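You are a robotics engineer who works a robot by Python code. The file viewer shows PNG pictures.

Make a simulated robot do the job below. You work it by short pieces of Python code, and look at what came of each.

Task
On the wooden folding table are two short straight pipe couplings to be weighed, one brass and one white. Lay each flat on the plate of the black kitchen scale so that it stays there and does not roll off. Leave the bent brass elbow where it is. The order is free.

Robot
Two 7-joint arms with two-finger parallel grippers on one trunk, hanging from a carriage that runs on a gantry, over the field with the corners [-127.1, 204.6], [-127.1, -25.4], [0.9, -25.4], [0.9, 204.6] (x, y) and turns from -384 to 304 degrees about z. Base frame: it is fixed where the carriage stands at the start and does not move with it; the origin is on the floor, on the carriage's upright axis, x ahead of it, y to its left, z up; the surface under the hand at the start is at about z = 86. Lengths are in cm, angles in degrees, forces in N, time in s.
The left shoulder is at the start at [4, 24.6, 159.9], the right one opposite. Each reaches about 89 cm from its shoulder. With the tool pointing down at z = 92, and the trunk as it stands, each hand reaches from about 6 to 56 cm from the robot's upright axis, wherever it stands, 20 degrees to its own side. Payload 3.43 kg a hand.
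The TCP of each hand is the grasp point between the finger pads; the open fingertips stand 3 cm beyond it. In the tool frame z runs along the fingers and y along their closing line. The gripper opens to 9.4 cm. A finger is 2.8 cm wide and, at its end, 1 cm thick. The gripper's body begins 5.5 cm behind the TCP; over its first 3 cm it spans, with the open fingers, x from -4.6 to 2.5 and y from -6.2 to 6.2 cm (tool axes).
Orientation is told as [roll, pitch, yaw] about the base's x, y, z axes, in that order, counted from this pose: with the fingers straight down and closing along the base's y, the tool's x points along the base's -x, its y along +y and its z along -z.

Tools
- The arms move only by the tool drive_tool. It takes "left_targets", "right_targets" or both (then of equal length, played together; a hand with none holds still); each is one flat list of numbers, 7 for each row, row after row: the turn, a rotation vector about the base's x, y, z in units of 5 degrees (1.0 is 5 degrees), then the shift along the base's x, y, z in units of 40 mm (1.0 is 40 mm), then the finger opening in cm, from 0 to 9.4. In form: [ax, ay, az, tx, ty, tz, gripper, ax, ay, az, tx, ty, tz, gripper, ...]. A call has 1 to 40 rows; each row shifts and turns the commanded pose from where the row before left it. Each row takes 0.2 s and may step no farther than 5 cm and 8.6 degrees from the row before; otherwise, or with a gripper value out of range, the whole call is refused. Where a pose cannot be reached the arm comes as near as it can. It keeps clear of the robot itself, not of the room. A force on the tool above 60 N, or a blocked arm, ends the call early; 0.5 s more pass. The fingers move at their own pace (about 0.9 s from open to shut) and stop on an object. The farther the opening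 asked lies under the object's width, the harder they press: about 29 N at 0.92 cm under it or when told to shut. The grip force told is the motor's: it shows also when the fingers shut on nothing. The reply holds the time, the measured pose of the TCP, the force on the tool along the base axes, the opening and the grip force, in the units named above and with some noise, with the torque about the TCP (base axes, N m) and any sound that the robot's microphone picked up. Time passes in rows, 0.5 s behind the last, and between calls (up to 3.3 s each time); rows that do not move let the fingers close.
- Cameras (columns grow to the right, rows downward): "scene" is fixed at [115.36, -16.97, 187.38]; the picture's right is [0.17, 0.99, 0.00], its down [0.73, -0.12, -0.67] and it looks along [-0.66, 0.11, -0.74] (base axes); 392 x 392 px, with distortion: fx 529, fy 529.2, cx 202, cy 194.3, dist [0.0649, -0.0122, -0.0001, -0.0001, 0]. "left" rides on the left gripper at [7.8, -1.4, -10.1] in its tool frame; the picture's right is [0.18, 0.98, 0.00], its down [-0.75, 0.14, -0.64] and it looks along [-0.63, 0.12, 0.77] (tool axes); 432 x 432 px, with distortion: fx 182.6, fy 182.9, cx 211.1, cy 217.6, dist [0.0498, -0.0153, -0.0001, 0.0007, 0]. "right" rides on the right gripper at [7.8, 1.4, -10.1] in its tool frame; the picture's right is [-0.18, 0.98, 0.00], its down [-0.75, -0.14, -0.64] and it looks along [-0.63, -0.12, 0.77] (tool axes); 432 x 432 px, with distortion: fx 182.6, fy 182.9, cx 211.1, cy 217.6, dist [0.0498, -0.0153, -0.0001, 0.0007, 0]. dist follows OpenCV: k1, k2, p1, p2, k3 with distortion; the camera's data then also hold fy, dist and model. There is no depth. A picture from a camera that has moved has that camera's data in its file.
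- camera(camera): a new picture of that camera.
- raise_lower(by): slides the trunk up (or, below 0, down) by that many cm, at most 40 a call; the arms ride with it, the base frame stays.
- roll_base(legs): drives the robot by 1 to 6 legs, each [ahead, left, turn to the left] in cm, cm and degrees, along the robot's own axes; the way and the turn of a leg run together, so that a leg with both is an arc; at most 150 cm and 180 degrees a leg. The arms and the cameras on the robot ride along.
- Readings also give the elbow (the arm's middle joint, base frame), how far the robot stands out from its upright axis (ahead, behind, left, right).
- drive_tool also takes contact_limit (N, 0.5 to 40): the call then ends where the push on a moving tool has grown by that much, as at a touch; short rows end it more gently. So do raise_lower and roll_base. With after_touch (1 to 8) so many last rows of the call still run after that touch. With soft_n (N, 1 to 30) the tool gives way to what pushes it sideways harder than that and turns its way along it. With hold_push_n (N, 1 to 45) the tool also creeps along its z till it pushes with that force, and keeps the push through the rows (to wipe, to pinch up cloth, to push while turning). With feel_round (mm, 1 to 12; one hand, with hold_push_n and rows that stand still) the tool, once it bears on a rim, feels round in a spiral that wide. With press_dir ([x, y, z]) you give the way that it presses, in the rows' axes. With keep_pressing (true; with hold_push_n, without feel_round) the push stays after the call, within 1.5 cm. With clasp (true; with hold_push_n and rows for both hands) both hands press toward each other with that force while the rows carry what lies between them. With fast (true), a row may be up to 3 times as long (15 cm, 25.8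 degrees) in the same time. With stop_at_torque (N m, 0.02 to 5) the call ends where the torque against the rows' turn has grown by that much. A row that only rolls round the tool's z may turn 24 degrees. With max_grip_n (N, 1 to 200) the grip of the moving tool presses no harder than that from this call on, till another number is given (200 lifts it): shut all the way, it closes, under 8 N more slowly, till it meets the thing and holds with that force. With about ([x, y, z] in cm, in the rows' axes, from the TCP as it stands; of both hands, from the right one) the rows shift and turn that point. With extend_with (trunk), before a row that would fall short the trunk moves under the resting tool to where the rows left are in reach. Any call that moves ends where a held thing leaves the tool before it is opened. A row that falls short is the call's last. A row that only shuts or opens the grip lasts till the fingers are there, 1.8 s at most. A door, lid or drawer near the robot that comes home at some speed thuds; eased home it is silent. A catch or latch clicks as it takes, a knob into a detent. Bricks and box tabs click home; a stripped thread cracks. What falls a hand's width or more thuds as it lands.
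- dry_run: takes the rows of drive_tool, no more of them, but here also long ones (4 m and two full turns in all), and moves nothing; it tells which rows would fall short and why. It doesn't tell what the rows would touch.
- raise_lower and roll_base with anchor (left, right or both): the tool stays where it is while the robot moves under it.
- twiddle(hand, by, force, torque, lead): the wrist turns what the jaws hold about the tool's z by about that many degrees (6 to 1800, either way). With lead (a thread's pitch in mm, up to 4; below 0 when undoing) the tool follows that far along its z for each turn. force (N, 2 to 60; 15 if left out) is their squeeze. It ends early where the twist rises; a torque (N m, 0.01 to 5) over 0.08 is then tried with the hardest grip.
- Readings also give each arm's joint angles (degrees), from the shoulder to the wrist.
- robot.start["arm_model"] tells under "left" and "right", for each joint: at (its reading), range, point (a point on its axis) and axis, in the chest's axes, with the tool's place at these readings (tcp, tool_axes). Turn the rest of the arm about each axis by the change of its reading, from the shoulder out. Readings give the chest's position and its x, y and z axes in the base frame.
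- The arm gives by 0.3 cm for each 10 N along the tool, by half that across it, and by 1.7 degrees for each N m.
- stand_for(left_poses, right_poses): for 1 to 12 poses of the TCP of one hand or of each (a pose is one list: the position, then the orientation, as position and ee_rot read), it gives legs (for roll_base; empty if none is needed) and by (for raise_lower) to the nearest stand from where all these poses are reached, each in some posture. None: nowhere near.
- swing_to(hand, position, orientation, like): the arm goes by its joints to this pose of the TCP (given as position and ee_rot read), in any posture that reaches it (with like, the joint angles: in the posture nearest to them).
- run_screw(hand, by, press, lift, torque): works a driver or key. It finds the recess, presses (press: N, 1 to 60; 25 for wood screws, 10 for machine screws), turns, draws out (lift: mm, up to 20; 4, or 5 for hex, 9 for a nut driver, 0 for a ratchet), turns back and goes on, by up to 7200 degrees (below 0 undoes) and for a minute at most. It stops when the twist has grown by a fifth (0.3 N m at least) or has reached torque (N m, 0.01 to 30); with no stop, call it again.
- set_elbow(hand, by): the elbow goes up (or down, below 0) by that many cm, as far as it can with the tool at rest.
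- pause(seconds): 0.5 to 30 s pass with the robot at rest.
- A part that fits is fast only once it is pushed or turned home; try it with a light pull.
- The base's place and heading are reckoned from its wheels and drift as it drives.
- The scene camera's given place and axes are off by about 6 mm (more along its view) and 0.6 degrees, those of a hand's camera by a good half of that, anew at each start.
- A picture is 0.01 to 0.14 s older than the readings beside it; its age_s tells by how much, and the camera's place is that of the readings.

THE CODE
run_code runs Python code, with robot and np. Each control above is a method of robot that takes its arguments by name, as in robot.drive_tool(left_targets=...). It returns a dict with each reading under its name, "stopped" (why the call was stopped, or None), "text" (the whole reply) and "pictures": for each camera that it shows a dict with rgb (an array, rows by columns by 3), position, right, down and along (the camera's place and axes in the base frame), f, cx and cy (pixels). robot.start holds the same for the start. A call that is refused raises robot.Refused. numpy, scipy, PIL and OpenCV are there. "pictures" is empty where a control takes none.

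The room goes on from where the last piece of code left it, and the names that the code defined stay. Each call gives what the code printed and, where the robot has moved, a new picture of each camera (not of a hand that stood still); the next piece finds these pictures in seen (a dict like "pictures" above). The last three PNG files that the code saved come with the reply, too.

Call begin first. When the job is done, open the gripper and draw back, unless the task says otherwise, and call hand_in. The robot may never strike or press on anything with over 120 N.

Request:
begin()

```text
The code runs in /workdir/runs/start0.
time: 0.0
left_position: [43.99, 14.38, 107.54]
left_ee_rot: [0.0, 0.0, 0.0]
left_contact_force: [-0.2, 0.9, -0.4]
left_ft_torque: [-0.01, 0.03, -0.01]
left_gripper_width: 9.38
left_finger_force: 0.1
left_joint angles: [3.2, -0.8, -14.5, 92.1, 0.6, -95.4, 13.9]
left_elbow: [8.65, 23.35, 126.16]
right_position: [53.77, -23.22, 113.9]
right_ee_rot: [0.0, 0.0, 0.0]
right_contact_force: [0.3, 0.2, -0.1]
right_ft_torque: [-0.04, -0.03, 0.02]
right_gripper_width: 9.4
right_finger_force: 0.1
right_joint angles: [18.5, -0.5, -1.4, 83.0, -0.3, -101.4, 1.8]
right_elbow: [17.54, -24.26, 128.99]
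trunk travel left (down, up): [-75.2, 2.9]
robot x, y, heading: [-0.2, 0.17, 0.2]
stands out: [58.3, 9.4, 30.4, 30.4]
chest position: [-0.01, -0.05, 159.97]
chest axes: [[1.0, 0.0, 0.0], [0.0, 1.0, 0.0], [0.0, 0.0, 1.0]]
at 0 s; pictures: scene, right, left
```

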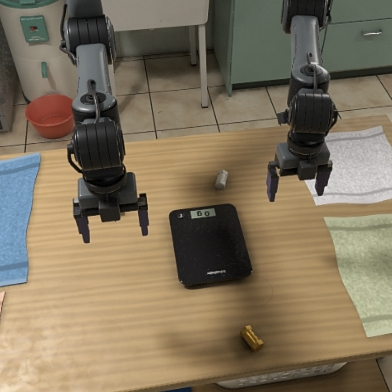

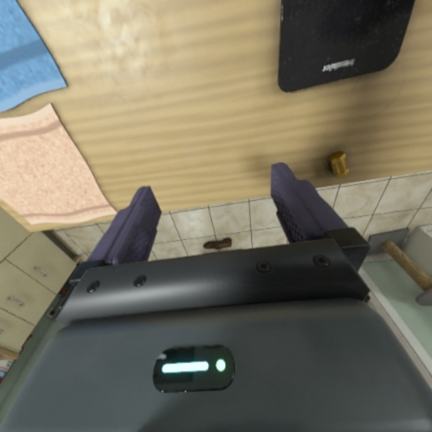

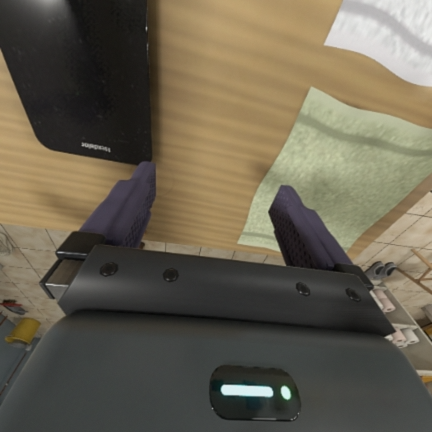

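```python
from PIL import Image
import cv2
print(robot.start.keys())
P=robot.start['pictures']
for k,v in P.items():
    print(k,{a:b for a,b in v.items() if a!='rgb'})
def big(p,name,box=None,s=3):
    im=Image.fromarray(np.asarray(p['rgb']).astype(np.uint8))
    if box: im=im.crop(box)
    im=im.resize((int(im.width*s),int(im.height*s)),Image.LANCZOS); im.save(name)
big(P['scene'],'s.png',None,3)
big(P['scene'],'s2.png',(150,150,290,370),5)
big(P['right'],'r.png',(216,0,432,216),4)
print(robot.start['arm_model'])
```

```text
dict_keys(['stopped', 'text', 'time', 'left_position', 'left_ee_rot', 'left_contact_force', 'left_ft_torque', 'left_gripper_width', 'left_finger_force', 'left_joint angles', 'left_elbow', 'right_position', 'right_ee_rot', 'right_contact_force', 'right_ft_torque', 'right_gripper_width', 'right_finger_force', 'right_joint angles', 'right_elbow', 'trunk travel left (down, up)', 'robot x, y, heading', 'stands out', 'chest position', 'chest axes', 'pictures', 'arm_model'])
scene {'position': array([115.36, -16.97, 187.38]), 'right': array([0.1658, 0.9862, 0.    ]), 'down': array([ 0.7304, -0.1228, -0.6719]), 'along': array([-0.6626,  0.1114, -0.7407]), 'f': 529.0, 'cx': 202.0, 'cy': 194.3, 'fy': 529.2, 'dist': array([ 0.0649, -0.0122, -0.0001, -0.0001,  0.    ]), 'model': 'radial', 'age_s': 0.039}
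right {'position': array([ 45.91, -21.79, 123.91]), 'right': array([1.839e-01, 9.829e-01, 8.000e-04]), 'down': array([ 0.7538, -0.1415,  0.6417]), 'along': array([ 0.6309, -0.1174, -0.7669]), 'f': 182.6, 'cx': 211.1, 'cy': 217.6, 'fy': 182.9, 'dist': array([ 0.0498, -0.0153, -0.0001,  0.0007,  0.    ]), 'model': 'radial', 'age_s': 0.042}
left {'position': array([ 36.31,  12.95, 117.66]), 'right': array([-1.839e-01,  9.829e-01, -4.000e-04]), 'down': array([0.754 , 0.1412, 0.6415]), 'along': array([ 0.6307,  0.1177, -0.7671]), 'f': 182.6, 'cx': 211.1, 'cy': 217.6, 'fy': 182.9, 'dist': array([ 0.0498, -0.0153, -0.0001,  0.0007,  0.    ]), 'model': 'radial', 'age_s': 0.035}
{'left': {'at': [3.23, -0.78, -14.48, 92.11, 0.56, -95.44, 13.94], 'range': [[-66.0, 170.0], [-23.0, 147.0], [-147.0, 147.0], [2.0, 144.0], [-84.0, 84.0], [-115.0, 115.0], [-172.0, 172.0]], 'point': [[4.0, 17.32, 0.0], [4.0, 24.62, 0.0], [4.57, 24.48, -10.14], [8.93, 23.38, -33.64], [36.49, 16.25, -34.07], [44.05, 14.37, -33.33], [44.05, 14.37, -38.83]], 'axis': [[0.0, -1.0, 0.0], [0.9984, 0.0, 0.0563], [-0.0563, 0.0136, 0.9983], [-0.2504, -0.9681, -0.0009], [-0.0919, 0.0228, 0.9955], [-0.2409, -0.9706, 0.0], [0.0001, 0.0, 1.0]], 'slides': [False, False, False, False, False, False, False], 'tcp': [44.04, 14.37, -52.33], 'tool_axes': [[-1.0, 0.0, 0.0001], [0.0, 1.0, 0.0], [-0.0001, 0.0, -1.0]]}, 'right': {'at': [18.48, -0.52, -1.38, 82.96, -0.3, -101.44, 1.76], 'range': [[-66.0, 170.0], [-23.0, 147.0], [-147.0, 147.0], [2.0, 144.0], [-84.0, 84.0], [-115.0, 115.0], [-172.0, 172.0]], 'point': [[4.0, -17.32, 0.0], [4.0, -24.62, 0.0], [7.22, -24.53, -9.64], [17.7, -24.23, -31.14], [46.06, -23.51, -28.59], [53.71, -23.27, -27.04], [53.71, -23.27, -32.54]], 'axis': [[0.0, -1.0, 0.0], [-0.9484, 0.0, -0.317], [0.317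, 0.0091, -0.9484], [0.0257, -0.9997, -0.001], [0.1983, 0.0061, -0.9801], [0.0308, -0.9995, 0.0], [0.0, 0.0, -1.0]], 'slides': [False, False, False, False, False, False, False], 'tcp': [53.71, -23.27, -46.04], 'tool_axes': [[-1.0, 0.0, 0.0], [0.0, 1.0, 0.0], [0.0, 0.0, -1.0]]}}
at 0 s; pictures: s.png, s2.png, r.png
```

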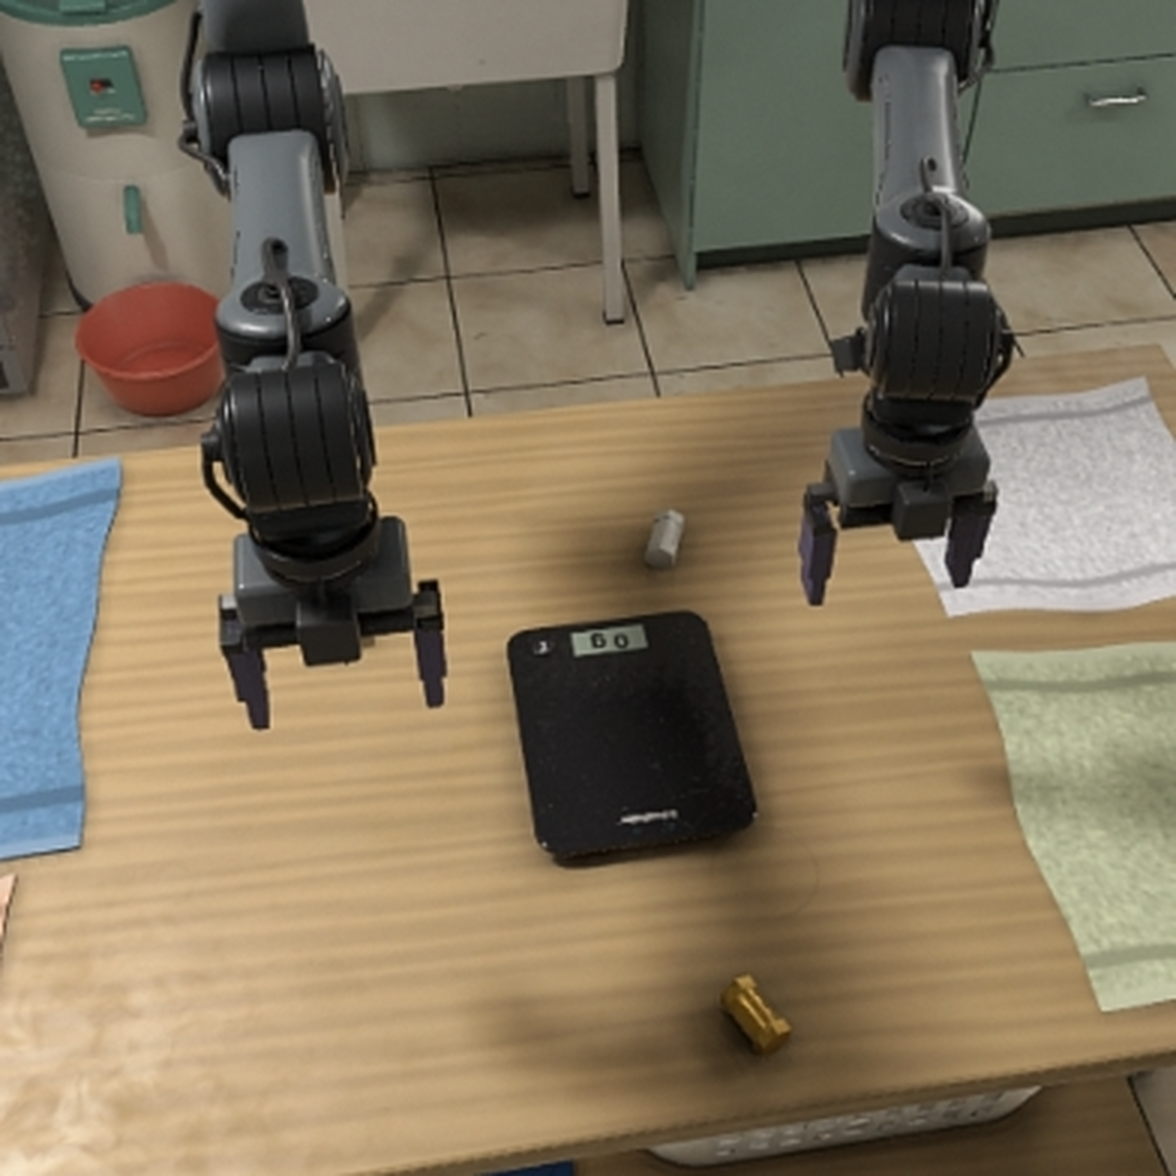

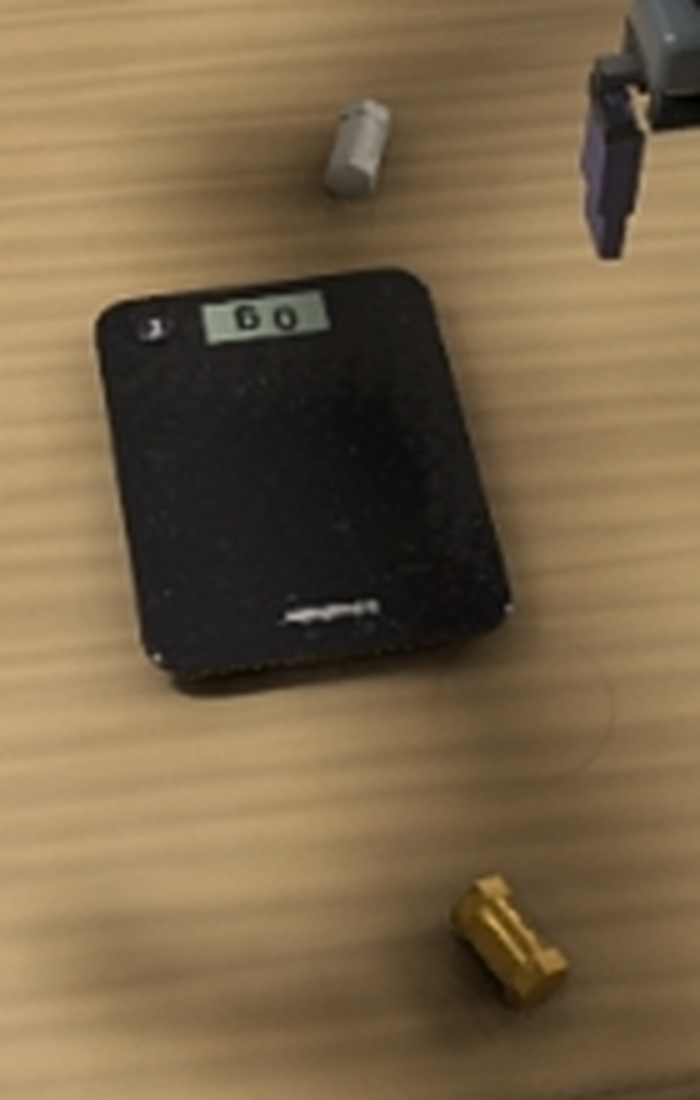

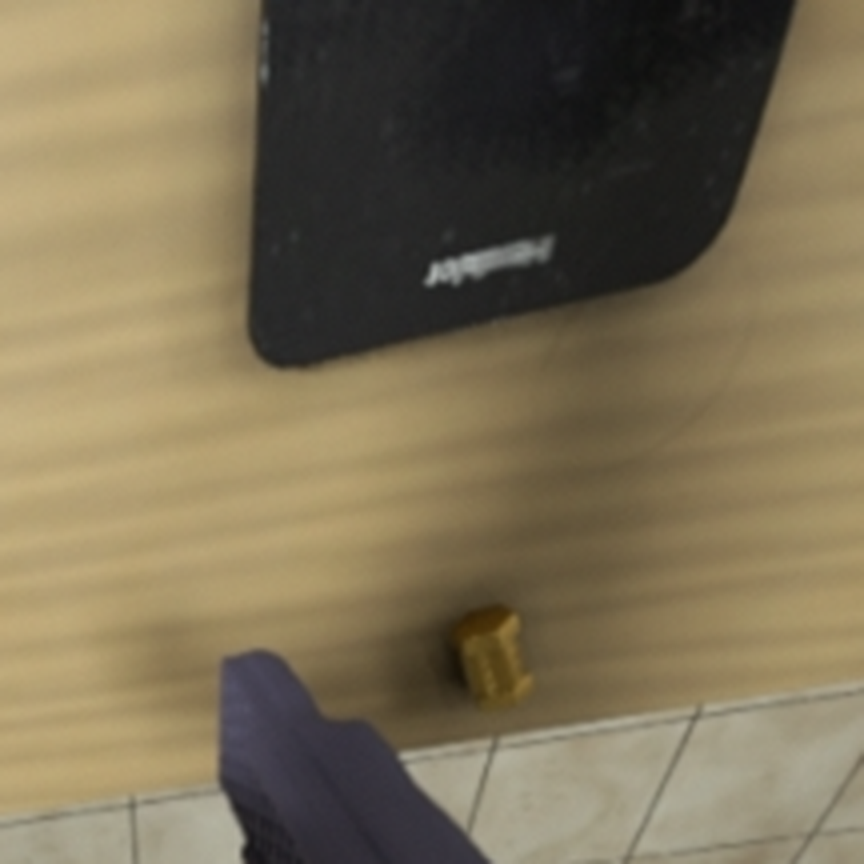

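```python
def ray(p,u,v):
    K=np.array([[p['f'],0,p['cx']],[0,p.get('fy',p['f']),p['cy']],[0,0,1.]])
    xy=cv2.undistortPoints(np.array([[[u,v]]],float),K,np.array(p['dist'],float)).ravel()
    d=xy[0]*np.array(p['right'])+xy[1]*np.array(p['down'])+np.array(p['along'])
    return np.array(p['position'],float),d/np.linalg.norm(d)
def onz(p,u,v,z):
    o,d=ray(p,u,v); return o+d*(z-o[2])/d[2]
def proj(p,X):
    X=np.atleast_2d(np.array(X,float))-p['position']
    Y=np.stack([X@p['right'],X@p['down'],X@p['along']],1)
    K=np.array([[p['f'],0,p['cx']],[0,p.get('fy',p['f']),p['cy']],[0,0,1.]])
    return cv2.projectPoints(Y,np.zeros(3),np.zeros(3),K,np.array(p['dist'],float))[0].reshape(-1,2)
def tri(obs):
    A=np.zeros((3,3));b=np.zeros(3);R=[]
    for p,u,v in obs:
        o,d=ray(p,u,v);M=np.eye(3)-np.outer(d,d);A+=M;b+=M@o;R.append((M,o))
    X=np.linalg.solve(A,b)
    return X,[round(float(np.linalg.norm(M@(X-o))),2) for M,o in R]
np.set_printoptions(precision=2,suppress=True)
S=P['scene']
print('brass',tri([(S,251.7,338),(P['right'],339,164)]))
print('white',onz(S,221.5,180,87))
print('logo',tri([(S,216.3,272.3),(P['right'],338.5,65.3),(P['left'],96,147)]))
for uv in [(169,210),(235,202),(253,274),(180,288)]: print(onz(S,*uv,88))
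for uv in [(0,156),(385,115),(392,356),(130,391)]: print(onz(S,*uv,86))
```

```text
brass (array([66.69,  1.33, 87.36]), [0.2, 0.2])
white [21.42  4.02 87.  ]
logo (array([50.03, -3.03, 87.69]), [0.3, 0.21, 0.16])
[ 30.27 -10.93  88.  ]
[30.39  5.69 88.  ]
[51.97  5.21 88.  ]
[ 52.87 -11.33  88.  ]
[  1.52 -53.98  86.  ]
[ 2.38 57.03 86.  ]
[74.14 28.59 86.  ]
[ 72.67 -23.82  86.  ]
at 0 s; pictures: none, as the robot has not moved
```

```python
from scipy.spatial.transform import Rotation as Rot
last=robot.start
def show(r,keys=None):
    for k in ['stopped','time']+[h+'_'+a for h in ('left','right') for a in ('position','ee_rot','contact_force','gripper_width','finger_force','joint angles','elbow')]+['chest position','robot x, y, heading']:
        if k in r and (keys is None or not (k.startswith('left') or k.startswith('right')) or k.startswith(keys)): print(k,r[k])
def rows_to(hand,pos=None,rot=None,grip=None,step=3.0,astep=6,hold=0,frm=None):
    p0=np.array(last[hand+'_position']) if frm is None else np.array(frm[0])
    r0=Rot.from_euler('xyz',last[hand+'_ee_rot'] if frm is None else frm[1],degrees=True)
    dp=np.zeros(3) if pos is None else np.array(pos,float)-p0
    dr=np.zeros(3) if rot is None else (Rot.from_euler('xyz',rot,degrees=True)*r0.inv()).as_rotvec(degrees=True)
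    n=int(max(1,np.ceil(np.linalg.norm(dp)/step),np.ceil(np.linalg.norm(dr)/astep)))
    g=G[hand] if grip is None else grip
    return (list(dr/n/5)+list(dp/n/4)+[g])*n+[0,0,0,0,0,0,g]*hold
G={'left':9.4,'right':9.4}
def go(hand,pos=None,rot=None,grip=None,step=3.0,astep=6,hold=0,quiet=False,**kw):
    global last
    rows=[float(x) for x in rows_to(hand,pos,rot,grip,step,astep,hold)]
    r=robot.drive_tool(**{hand+'_targets':rows},**kw)
    if grip is not None: G[hand]=grip
    last={**last,**r}
    if not quiet: show(r,hand)
    return r
def dry(hand,pos=None,rot=None):
    r=robot.dry_run(**{hand+'_targets':[float(x) for x in rows_to(hand,pos,rot)]}); print(r['text'])
dry('left',[20,6,104],[0,0,0])
print(robot.stand_for(left_poses=[[[66.7,1.3,88.5],[0,0,20]]])['text'] if False else '')
r=go('left',[22,8,106],[0,0,0])
print(r['text'])
```

```text
every row is in reach

stopped None
time 2.1
left_position [22.15, 7.79, 105.81]
left_ee_rot [0.0, -0.1, 0.0]
left_contact_force [0.6, 0.6, -0.1]
left_gripper_width 9.38
left_finger_force 0.1
left_joint angles [-18.0, 17.5, -42.5, 115.1, 7.9, -90.1, 37.5]
left_elbow [-3.86, 32.61, 127.76]
chest position [0.0, -0.05, 159.97]
robot x, y, heading [-0.2, 0.17, 0.2]
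time: 2.1
left_position: [22.15, 7.79, 105.81]
left_ee_rot: [0.0, -0.1, 0.0]
left_contact_force: [0.6, 0.6, -0.1]
left_ft_torque: [-0.01, 0.03, 0.01]
left_gripper_width: 9.38
left_finger_force: 0.1
left_joint angles: [-18.0, 17.5, -42.5, 115.1, 7.9, -90.1, 37.5]
left_elbow: [-3.86, 32.61, 127.76]
right_position: [53.79, -23.22, 113.9]
right_ee_rot: [0.0, 0.0, 0.0]
right_contact_force: [-0.4, -0.1, -0.4]
right_ft_torque: [0.01, 0.0, 0.0]
right_gripper_width: 9.4
right_finger_force: 0.0
right_joint angles: [18.5, -0.5, -1.4, 82.9, -0.3, -101.4, 1.8]
right_elbow: [17.54, -24.26, 128.99]
left joints allow a turn about the tool's z of: [270.0, -180.0]
trunk travel left (down, up): [-75.2, 2.9]
robot x, y, heading: [-0.2, 0.17, 0.2]
stands out: [58.3, 11.5, 40.3, 30.4]
chest position: [0.0, -0.05, 159.97]
chest axes: [[1.0, 0.0, 0.0001], [0.0, 1.0, 0.0], [-0.0001, 0.0, 1.0]]
at 2 s; pictures: scene, left
```

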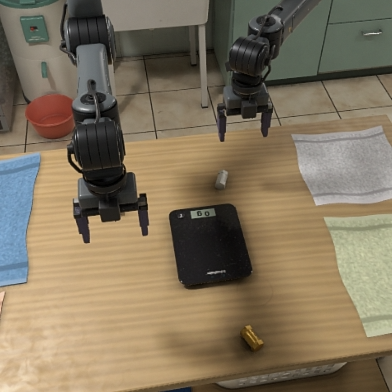

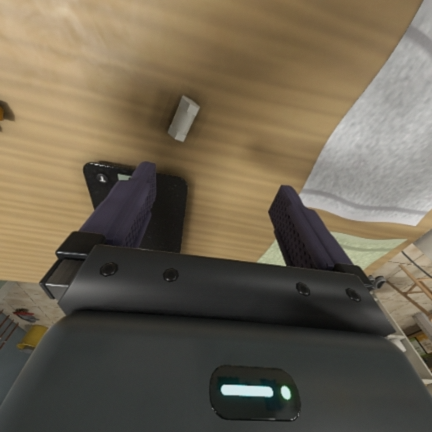

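```python
L1=seen['left']
print(onz(L1,2,113,87.3))
print('white',tri([(S,221.5,180),(L1,183.5,118.5)]))
big(L1,'l.png',(140,75,230,165),10)
r=go('right',[24,-24,111],[0,0,0])
```

```text
[ 25.2  -20.21  87.3 ]
white (array([21.23,  3.86, 86.85]), [0.19, 0.19])
stopped None
time 5.1
right_position [23.86, -24.33, 111.16]
right_ee_rot [0.0, -0.1, 0.0]
right_contact_force [-0.2, -0.2, -0.1]
right_gripper_width 9.4
right_finger_force 0.1
right_joint angles [-32.3, -10.3, 10.8, 128.7, -29.2, -95.7, 14.5]
right_elbow [-11.23, -18.98, 130.02]
chest position [0.01, -0.04, 159.99]
robot x, y, heading [-0.2, 0.17, 0.2]
at 5 s; pictures: scene, right, l.png
```

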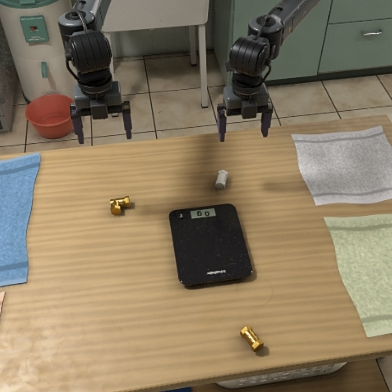

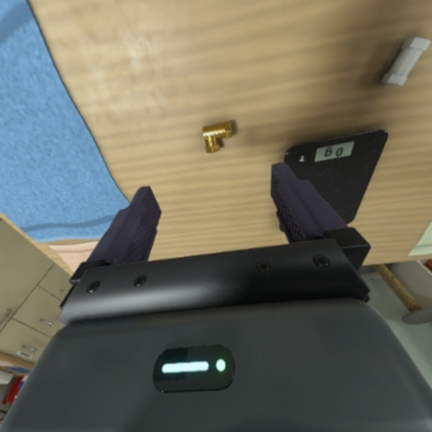

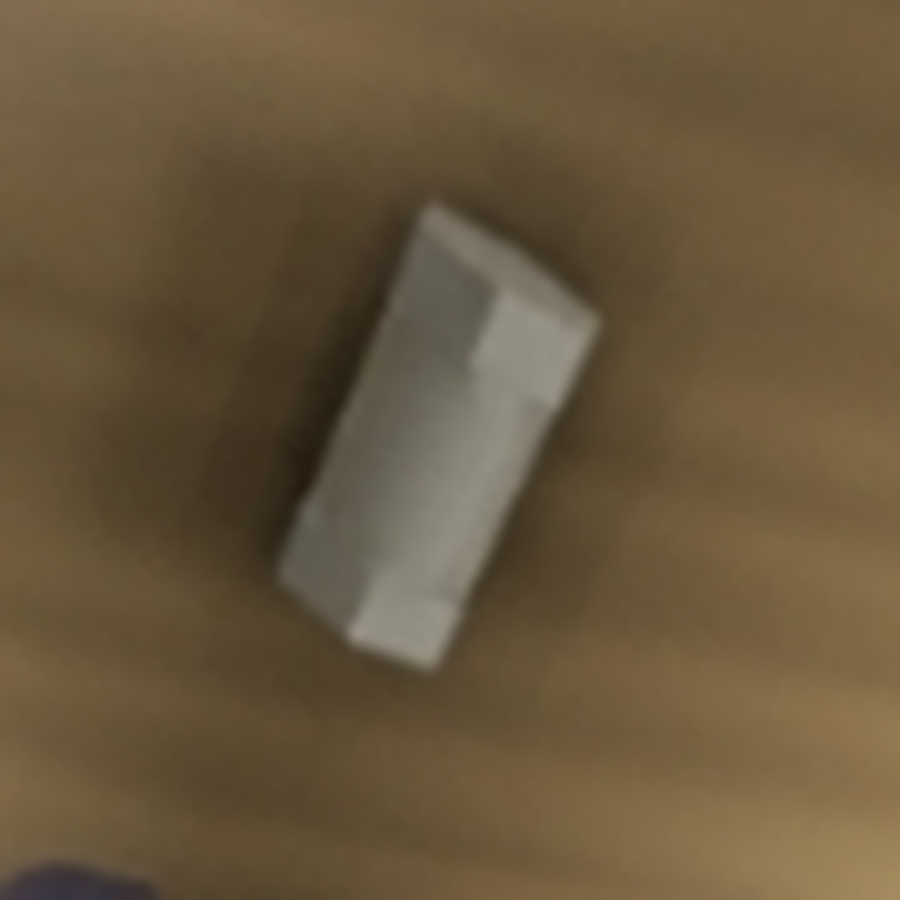

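```python
R1=seen['right']; S1=seen['scene']
a=onz(L1,191.5,101,87.2); b=onz(L1,176,137.5,87.2); print(a,b,np.linalg.norm(a-b),np.degrees(np.arctan2(*(b-a)[1::-1])))
big(R1,'r.png',(372,25,432,100),12)
big(S1,'s.png',(200,160,245,200),20)
r=go('left',[21.5,4,96],[0,0,-22])
big(robot.camera(camera='left')['pictures']['left'],'l.png',(130,60,300,230),6)
```

```text
[18.87  4.58 87.2 ] [23.81  2.83 87.2 ] 5.239664770572876 -19.49699292052941
stopped None
time 6.3
left_position [21.34, 4.16, 95.91]
left_ee_rot [0.2, 0.2, -22.0]
left_contact_force [0.2, 0.5, 0.0]
left_gripper_width 9.38
left_finger_force 0.0
left_joint angles [-11.6, 13.6, -48.5, 93.8, -0.1, -76.2, 28.0]
left_elbow [-0.61, 30.44, 126.83]
chest position [-0.01, -0.04, 159.99]
robot x, y, heading [-0.2, 0.17, 0.2]
at 6 s; pictures: scene, left, r.png, s.png, l.png
```

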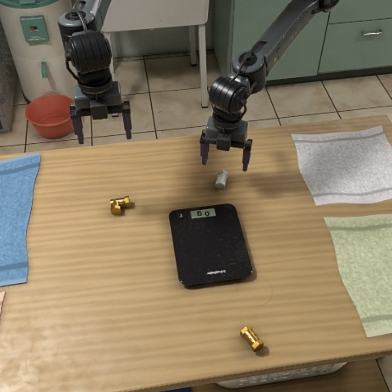

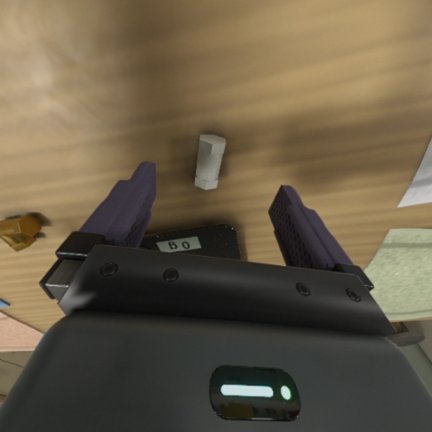

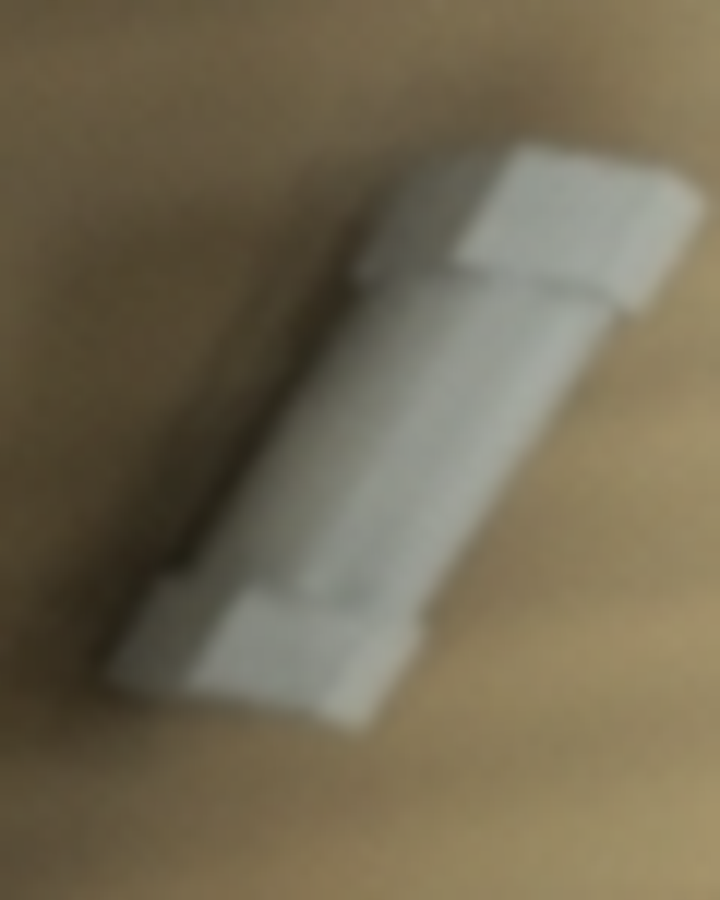

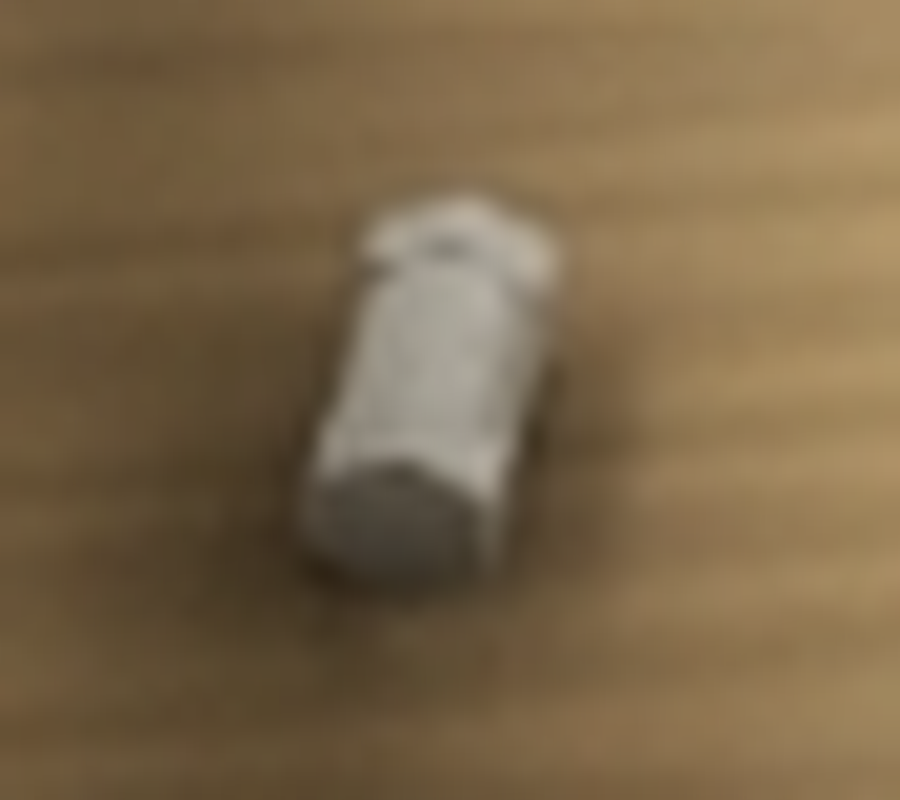

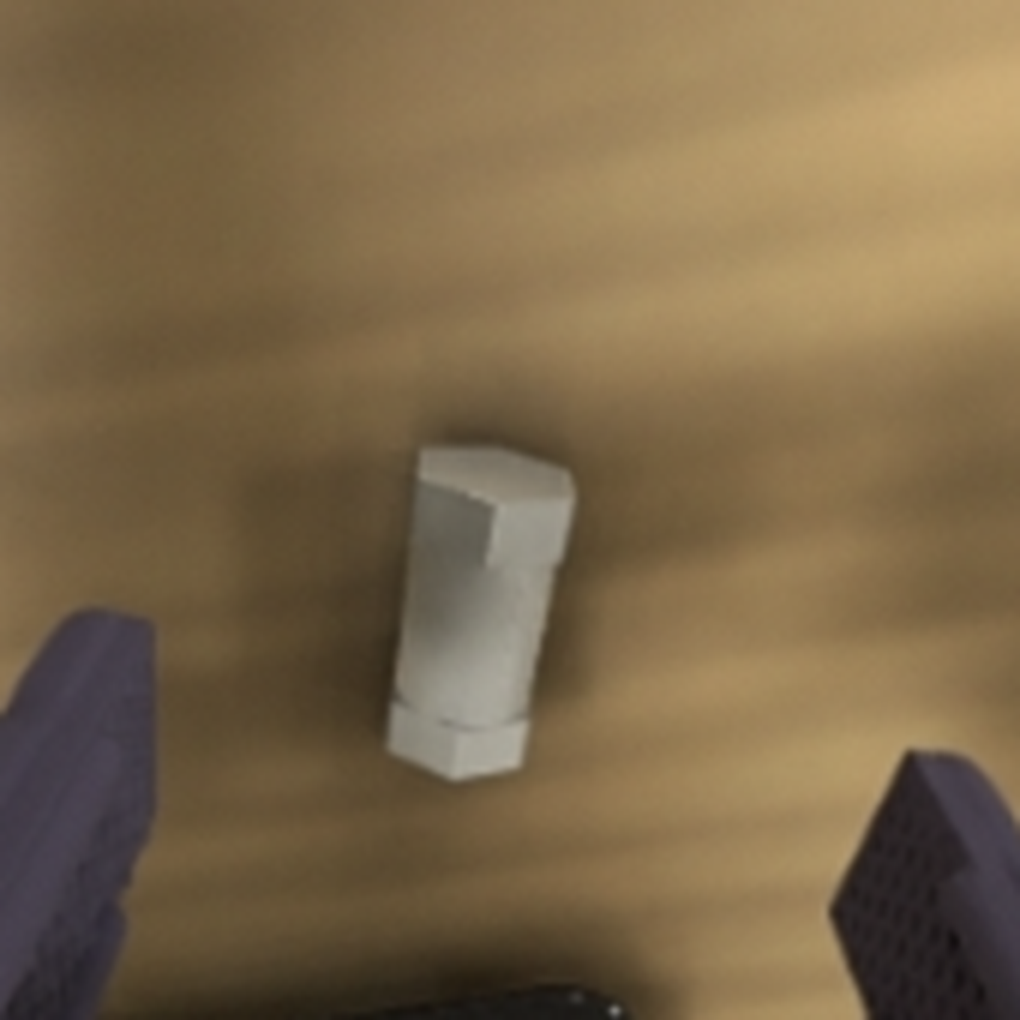

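```python
L2=seen['left']
h=.5
A,e=tri([(L2,212.5-h,144.5-h),(L1,190.3-h,104-h),(R1,415.3-h,36.8-h),(S1,200+465/20-h,160+195/20-h)]);print(A,e)
B,e=tri([(L2,206.2-h,190-h),(L1,175-h,139-h),(R1,387.4-h,82.5-h),(S1,200+400/20-h,160+462/20-h)]);print(B,e)
print((A+B)/2,np.linalg.norm(A-B),np.degrees(np.arctan2(*(B-A)[1::-1])))
A,e=tri([(L2,212.5-h,144.5-h),(L1,190.3-h,104-h)]);print(A,e)
B,e=tri([(L2,206.2-h,190-h),(L1,175-h,139-h)]);print(B,e)
for z in (87.5,88,88.5):
    A=onz(L2,212,144,z);B=onz(L2,205.7,189.5,z);print(z,A,B,(A+B)/2,np.linalg.norm(A-B),np.degrees(np.arctan2(*(B-A)[1::-1])))
print(onz(L2,130+418/6-h,60+480/6-h,87.5),onz(L2,130+575/6-h,60+497/6-h,87.5))
print(L2['position'],last['left_position'])
```

```text
[19.02  4.36 87.62] [0.51, 0.11, 1.01, 0.79]
[23.69  2.64 87.8 ] [0.58, 0.11, 1.05, 0.68]
[21.36  3.5  87.71] 4.9849474402156595 -20.28954608627931
[18.68  4.67 90.21] [0.07, 0.07]
[23.18  3.06 89.66] [0.12, 0.12]
87.5 [19.54  4.58 87.5 ] [24.44  2.86 87.5 ] [21.99  3.72 87.5 ] 5.192350724912185 -19.34297905215152
88 [19.38  4.61 88.  ] [24.15  2.94 88.  ] [21.77  3.78 88.  ] 5.052545912717458 -19.34297905215152
88.5 [19.22  4.64 88.5 ] [23.86  3.01 88.5 ] [21.54  3.83 88.5 ] 4.912741100522731 -19.342979052151517
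[18.88  3.45 87.5 ] [19.65  5.89 87.5 ]
[ 13.6    5.64 106.07] [21.34, 4.16, 95.91]
at 6 s; pictures: none, as the robot has not moved
```

```python
r=go('left',[21.6,3.75,92],[0,0,-19.5],grip=6.5,hold=2)
big(robot.camera(camera='left')['pictures']['left'],'l.png',(130,100,300,270),5)
r=go('left',[21.6,3.75,88.6],[0,0,-19.5],step=0.25,contact_limit=3)
print(r['text'])
```

```text
stopped None
time 7.2
left_position [21.53, 3.85, 92.08]
left_ee_rot [-0.1, -0.3, -19.8]
left_contact_force [0.4, -0.4, 1.2]
left_gripper_width 6.53
left_finger_force 0.1
left_joint angles [-10.0, 11.2, -48.9, 85.0, 1.3, -69.8, 29.0]
left_elbow [0.53, 28.97, 126.26]
chest position [-0.01, -0.05, 159.99]
robot x, y, heading [-0.2, 0.17, 0.2]
stopped stopped in row 14 (left hand): the force on the tool changed by as much as was asked; the commanded pose now lies on the row's line, as far along as the tool got
time 10.7
left_position [21.68, 3.58, 88.97]
left_ee_rot [0.0, 0.0, -19.3]
left_contact_force [0.5, 0.8, 0.1]
left_gripper_width 6.53
left_finger_force 0.2
left_joint angles [-8.2, 8.6, -48.8, 76.9, 1.3, -64.9, 28.9]
left_elbow [1.3, 27.19, 126.08]
chest position [-0.01, -0.05, 159.98]
robot x, y, heading [-0.2, 0.17, 0.2]
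time: 10.7
left_position: [21.68, 3.58, 88.97]
left_ee_rot: [0.0, 0.0, -19.3]
left_contact_force: [0.5, 0.8, 0.1]
left_ft_torque: [0.0, 0.01, -0.04]
left_gripper_width: 6.53
left_finger_force: 0.2
left_joint angles: [-8.2, 8.6, -48.8, 76.9, 1.3, -64.9, 28.9]
left_elbow: [1.3, 27.19, 126.08]
right_position: [23.84, -24.34, 111.12]
right_ee_rot: [0.0, 0.0, 0.0]
right_contact_force: [-0.2, -0.7, 1.0]
right_ft_torque: [-0.01, -0.01, 0.03]
right_gripper_width: 9.4
right_finger_force: 0.0
right_joint angles: [-32.2, -10.3, 10.8, 128.7, -29.2, -95.8, 14.4]
right_elbow: [-11.26, -18.99, 130.33]
left joints allow a turn about the tool's z of: [330.0, -80.0]
trunk travel left (down, up): [-75.2, 2.9]
robot x, y, heading: [-0.2, 0.17, 0.2]
stands out: [28.5, 18.5, 35.4, 31.3]
chest position: [-0.01, -0.05, 159.98]
chest axes: [[1.0, 0.0, 0.0], [0.0, 1.0, 0.0], [0.0, 0.0, 1.0]]
stopped in row 14 (left hand): the force on the tool changed by as much as was asked; the commanded pose now lies on the row's line, as far along as the tool got
at 11 s; pictures: scene, left, l.png
```

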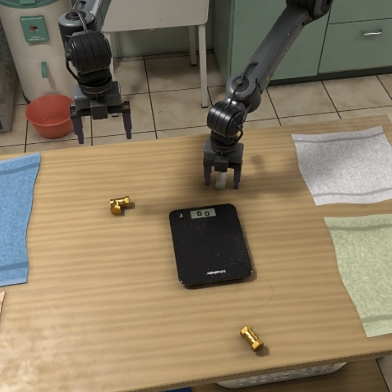

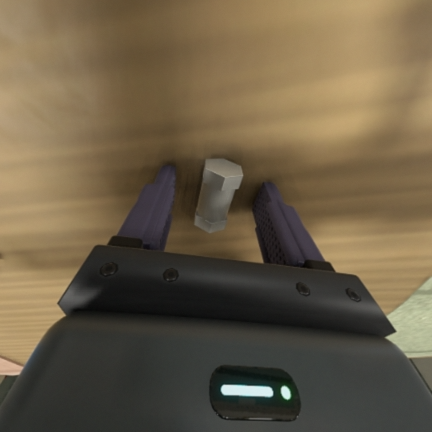

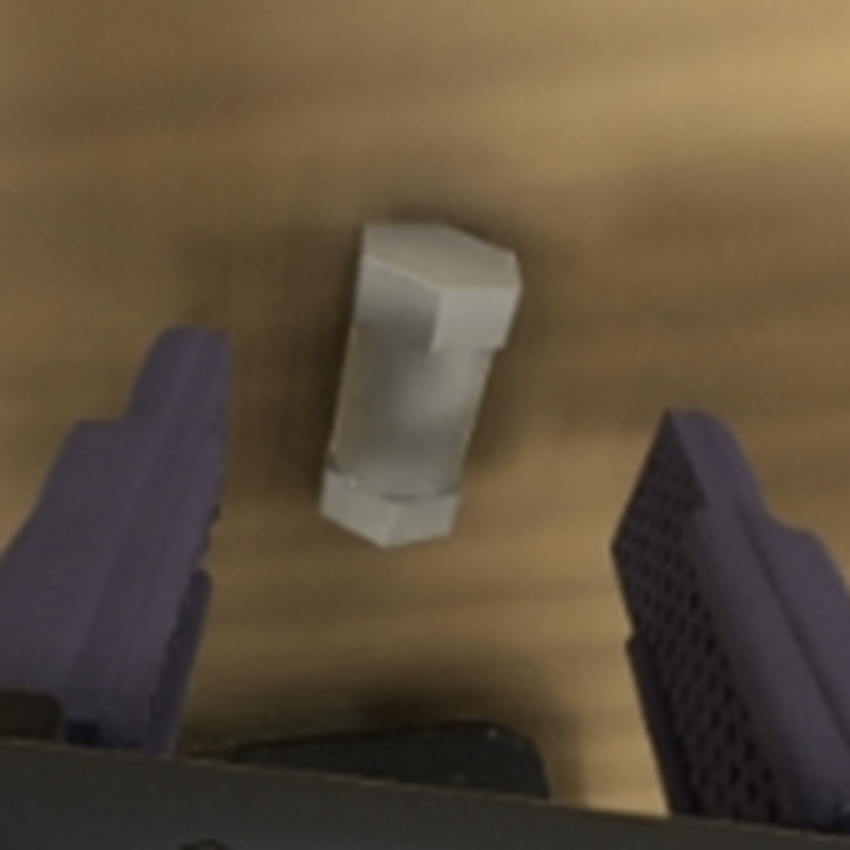

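```python
L3=seen['left']; big(L3,'l0.png',(130,100,300,270),5)
print(onz(L3,224,177.5,88.35),onz(L3,210,232,88.35))
r=go('left',[21.65,3.7,89.3],[0,0,-19.5],hold=1)
r=go('left',grip=0,hold=8,max_grip_n=12)
big(robot.camera(camera='left')['pictures']['left'],'l.png',(130,100,300,270),5)
```

```text
[19.44  4.64 88.35] [24.12  3.   88.35]
stopped None
time 11.3
left_position [21.62, 3.64, 89.34]
left_ee_rot [0.0, 0.0, -19.3]
left_contact_force [-1.2, -0.2, 0.9]
left_gripper_width 6.53
left_finger_force 0.0
left_joint angles [-8.5, 9.0, -48.6, 77.8, 1.2, -65.4, 28.8]
left_elbow [0.56, 27.31, 126.25]
chest position [-0.01, -0.05, 159.99]
robot x, y, heading [-0.2, 0.17, 0.2]
stopped None
time 15.4
left_position [21.69, 3.66, 89.3]
left_ee_rot [0.1, 0.0, -19.3]
left_contact_force [-1.0, 0.1, 0.4]
left_gripper_width 2.62
left_finger_force 10.3
left_joint angles [-8.6, 9.1, -48.7, 77.9, 1.2, -65.4, 28.8]
left_elbow [0.56, 27.31, 126.25]
chest position [-0.01, -0.05, 159.99]
robot x, y, heading [-0.2, 0.17, 0.2]
at 15 s; pictures: scene, left, l0.png, l.png
```

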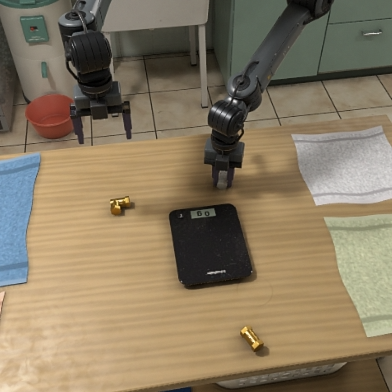

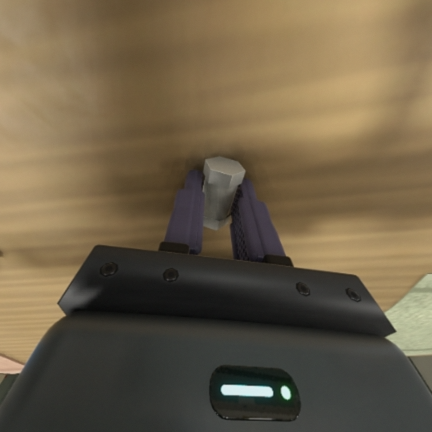

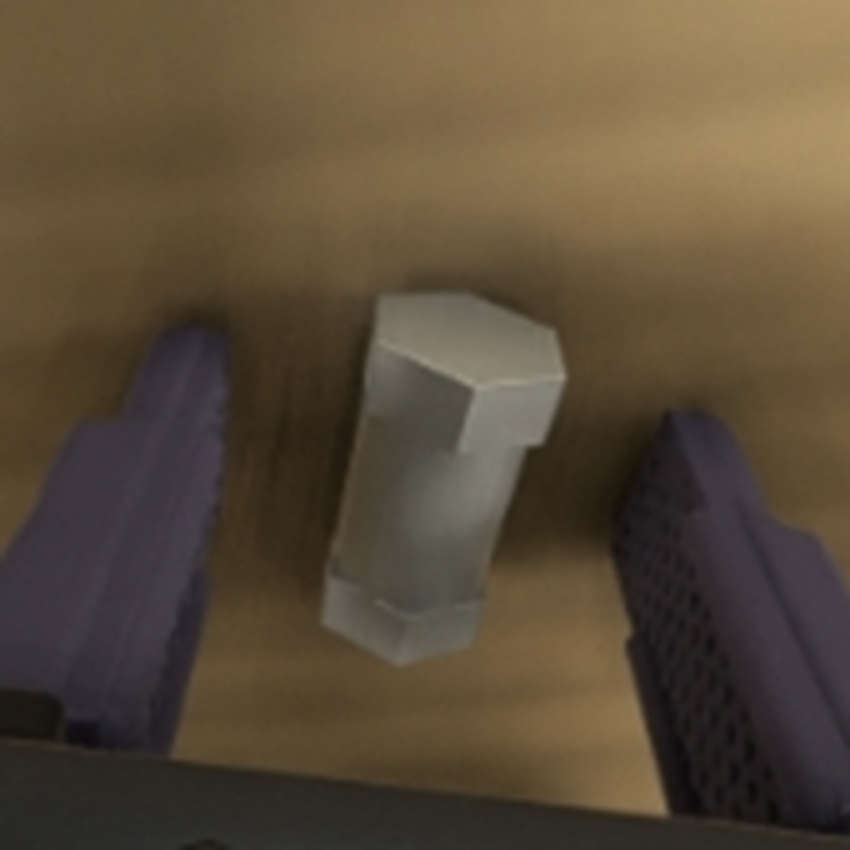

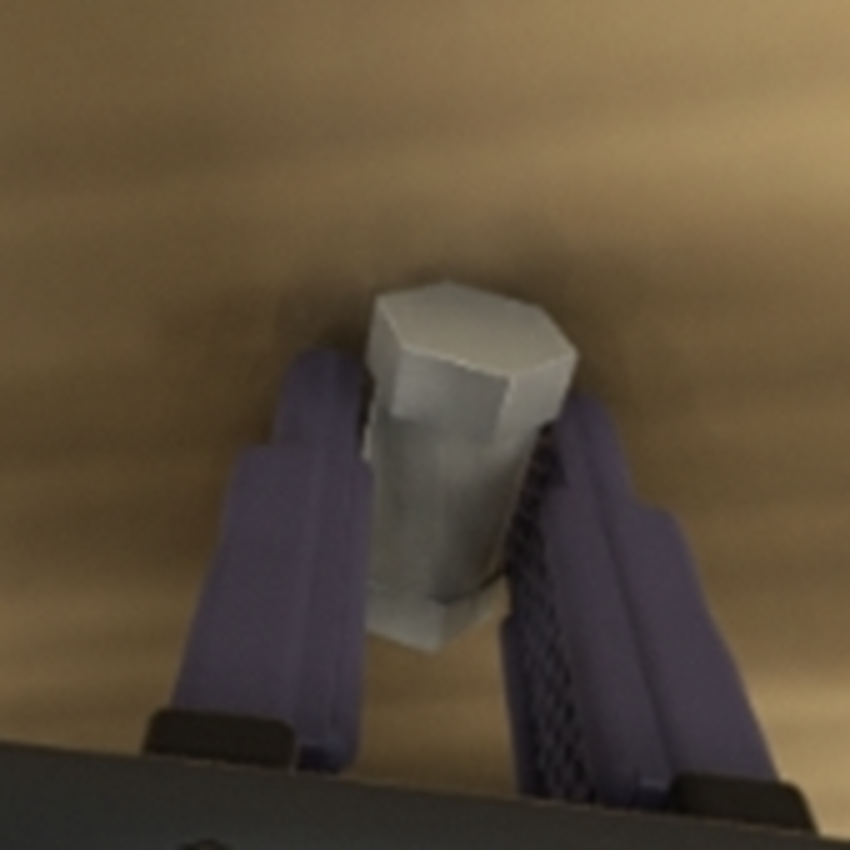

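```python
r=go('left',[21.65,3.7,96],step=1.5,quiet=True)
r=go('left',[38.5,-3,96],[0,0,0],step=2,hold=3)
L4=robot.camera(camera='left')['pictures']['left']
big(L4,'l.png',None,2.5)
S2=robot.camera(camera='scene')['pictures']['scene']
big(S2,'s.png',(150,150,290,310),6)
```

```text
stopped None
time 19.5
left_position [38.72, -2.94, 95.99]
left_ee_rot [-0.1, 0.2, -0.4]
left_contact_force [-0.6, 0.0, -0.4]
left_gripper_width 2.62
left_finger_force 10.2
left_joint angles [9.1, -8.8, -36.8, 62.2, 5.0, -74.7, 32.6]
left_elbow [11.71, 17.47, 127.46]
chest position [-0.01, -0.05, 159.99]
robot x, y, heading [-0.2, 0.17, 0.2]
at 20 s; pictures: scene, left, l.png, s.png
```

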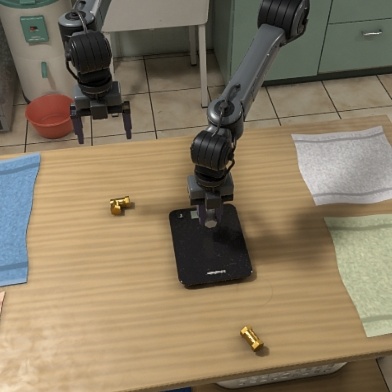

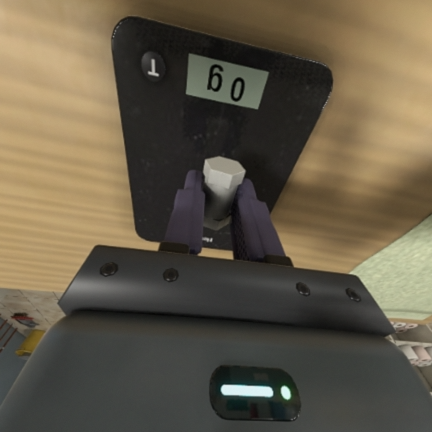

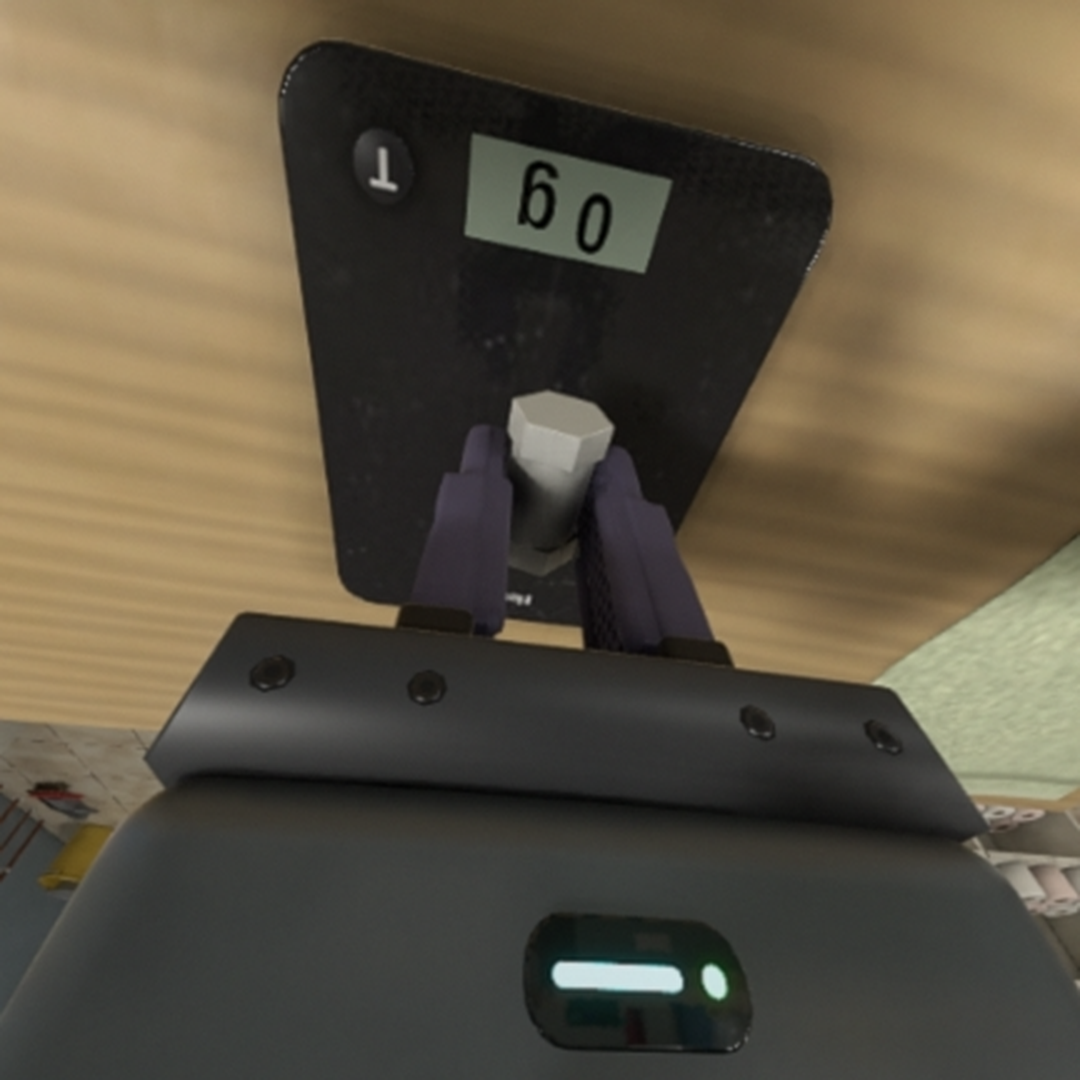

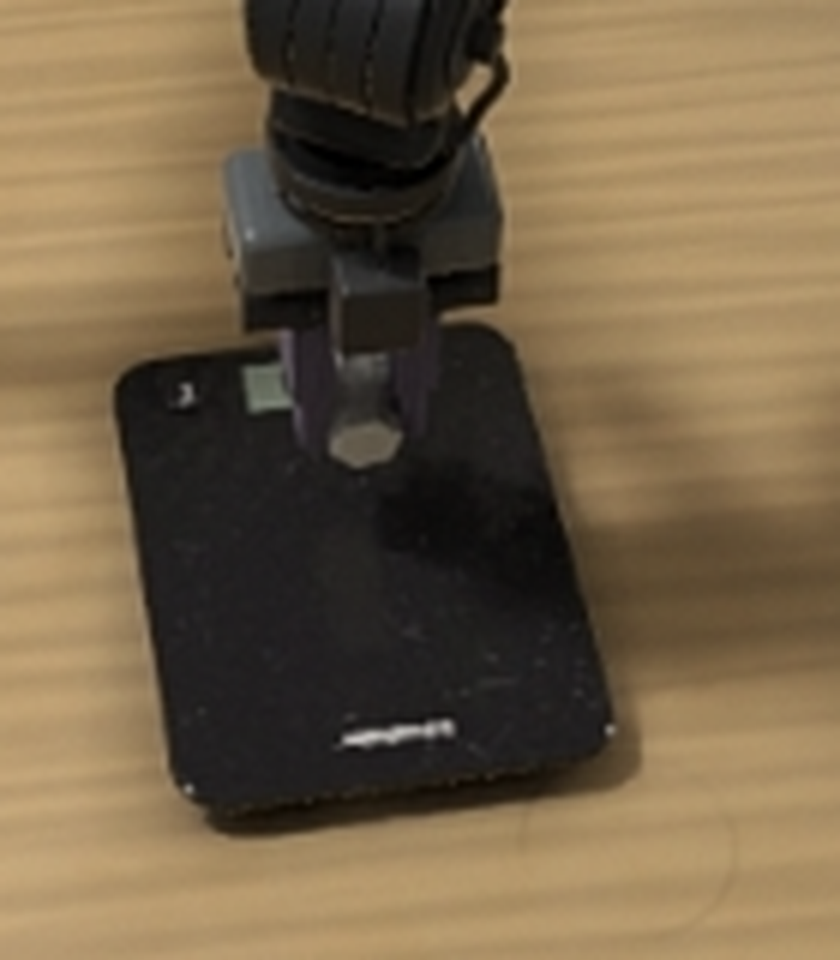

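```python
k=2.5
def q(u,v): return (u/k-.5,v/k-.5)
print('T',tri([(L4,*q(383,168)),(S2,150+183/6-.5,150+393/6-.5),(R1,302.5,158.5)]))
for z in (87.7,88.2):
  print(z)
  for n,uv in dict(d1=(473,133),d2=(672,180),d3=(646,273),d4=(465,235),T=(383,168),l1=(283,130),l2=(337,570),r1=(820,240),r2=(680,535),f=(380,602),n1=(360,43),n2=(770,148)).items(): print(n,onz(L4,*q(*uv),z))
```

```text
T (array([32.4 , -8.73, 88.13]), [0.17, 0.24, 0.23])
87.7
d1 [30.98 -6.26 87.7 ]
d2 [30.94 -0.08 87.7 ]
d3 [33.42 -0.01 87.7 ]
d4 [33.46 -6.28 87.7 ]
T [32.26 -8.89 87.7 ]
l1 [ 31.96 -11.74  87.7 ]
l2 [ 49.83 -11.78  87.7 ]
r1 [31.58  5.31 87.7 ]
r2 [44.15  5.7  87.7 ]
f [52.   -9.55 87.7 ]
n1 [29.78 -9.42 87.7 ]
n2 [29.76  2.51 87.7 ]
88.2
d1 [30.98 -6.21 88.2 ]
d2 [30.95 -0.2  88.2 ]
d3 [33.36 -0.13 88.2 ]
d4 [33.4  -6.23 88.2 ]
T [32.23 -8.77 88.2 ]
l1 [ 31.94 -11.54  88.2 ]
l2 [ 49.32 -11.58  88.2 ]
r1 [31.57  5.05 88.2 ]
r2 [43.79  5.42 88.2 ]
f [51.44 -9.41 88.2 ]
n1 [29.81 -9.29 88.2 ]
n2 [29.8   2.32 88.2 ]
at 20 s; pictures: none, as the robot has not moved
```

```python
r=go('left',[38.2,-3.1,92.6],[0,0,0],step=1.0,hold=2)
p=np.array(last['left_position'])
r=go('left',p+[0,0,-1.8],step=0.08,contact_limit=2)
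r=robot.pause(seconds=1);last={**last,**r};show(r,'left')
big(robot.camera(camera='left')['pictures']['left'],'l.png',(110,0,340,260),4)
```

```text
stopped None
time 20.9
left_position [38.07, -2.95, 92.55]
left_ee_rot [-0.1, -0.2, 0.2]
left_contact_force [0.2, -0.5, -0.1]
left_gripper_width 2.62
left_finger_force 9.7
left_joint angles [11.3, -8.9, -38.4, 54.0, -0.3, -68.0, 39.8]
left_elbow [13.19, 17.21, 128.0]
chest position [-0.02, -0.05, 160.0]
robot x, y, heading [-0.2, 0.17, 0.2]
stopped stopped in row 19 (left hand): the force on the tool changed by as much as was asked; the commanded pose now lies on the row's line, as far along as the tool got
time 25.2
left_position [37.95, -3.2, 91.1]
left_ee_rot [-0.1, -0.2, 0.2]
left_contact_force [0.2, -0.5, 1.6]
left_gripper_width 2.62
left_finger_force 9.5
left_joint angles [13.9, -8.8, -40.2, 48.6, -5.4, -64.4, 46.0]
left_elbow [14.41, 17.39, 128.46]
chest position [0.06, -0.06, 160.03]
robot x, y, heading [-0.2, 0.17, 0.2]
stopped None
time 26.2
left_position [37.95, -3.19, 91.1]
left_ee_rot [-0.1, -0.2, 0.2]
left_contact_force [-0.5, -0.6, 0.0]
left_gripper_width 2.62
left_finger_force 10.1
left_joint angles [13.9, -8.8, -40.2, 48.6, -5.4, -64.4, 46.0]
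left_elbow [14.37, 17.29, 128.58]
chest position [0.06, -0.06, 160.03]
robot x, y, heading [-0.2, 0.17, 0.2]
at 26 s; pictures: scene, left, l.png
```

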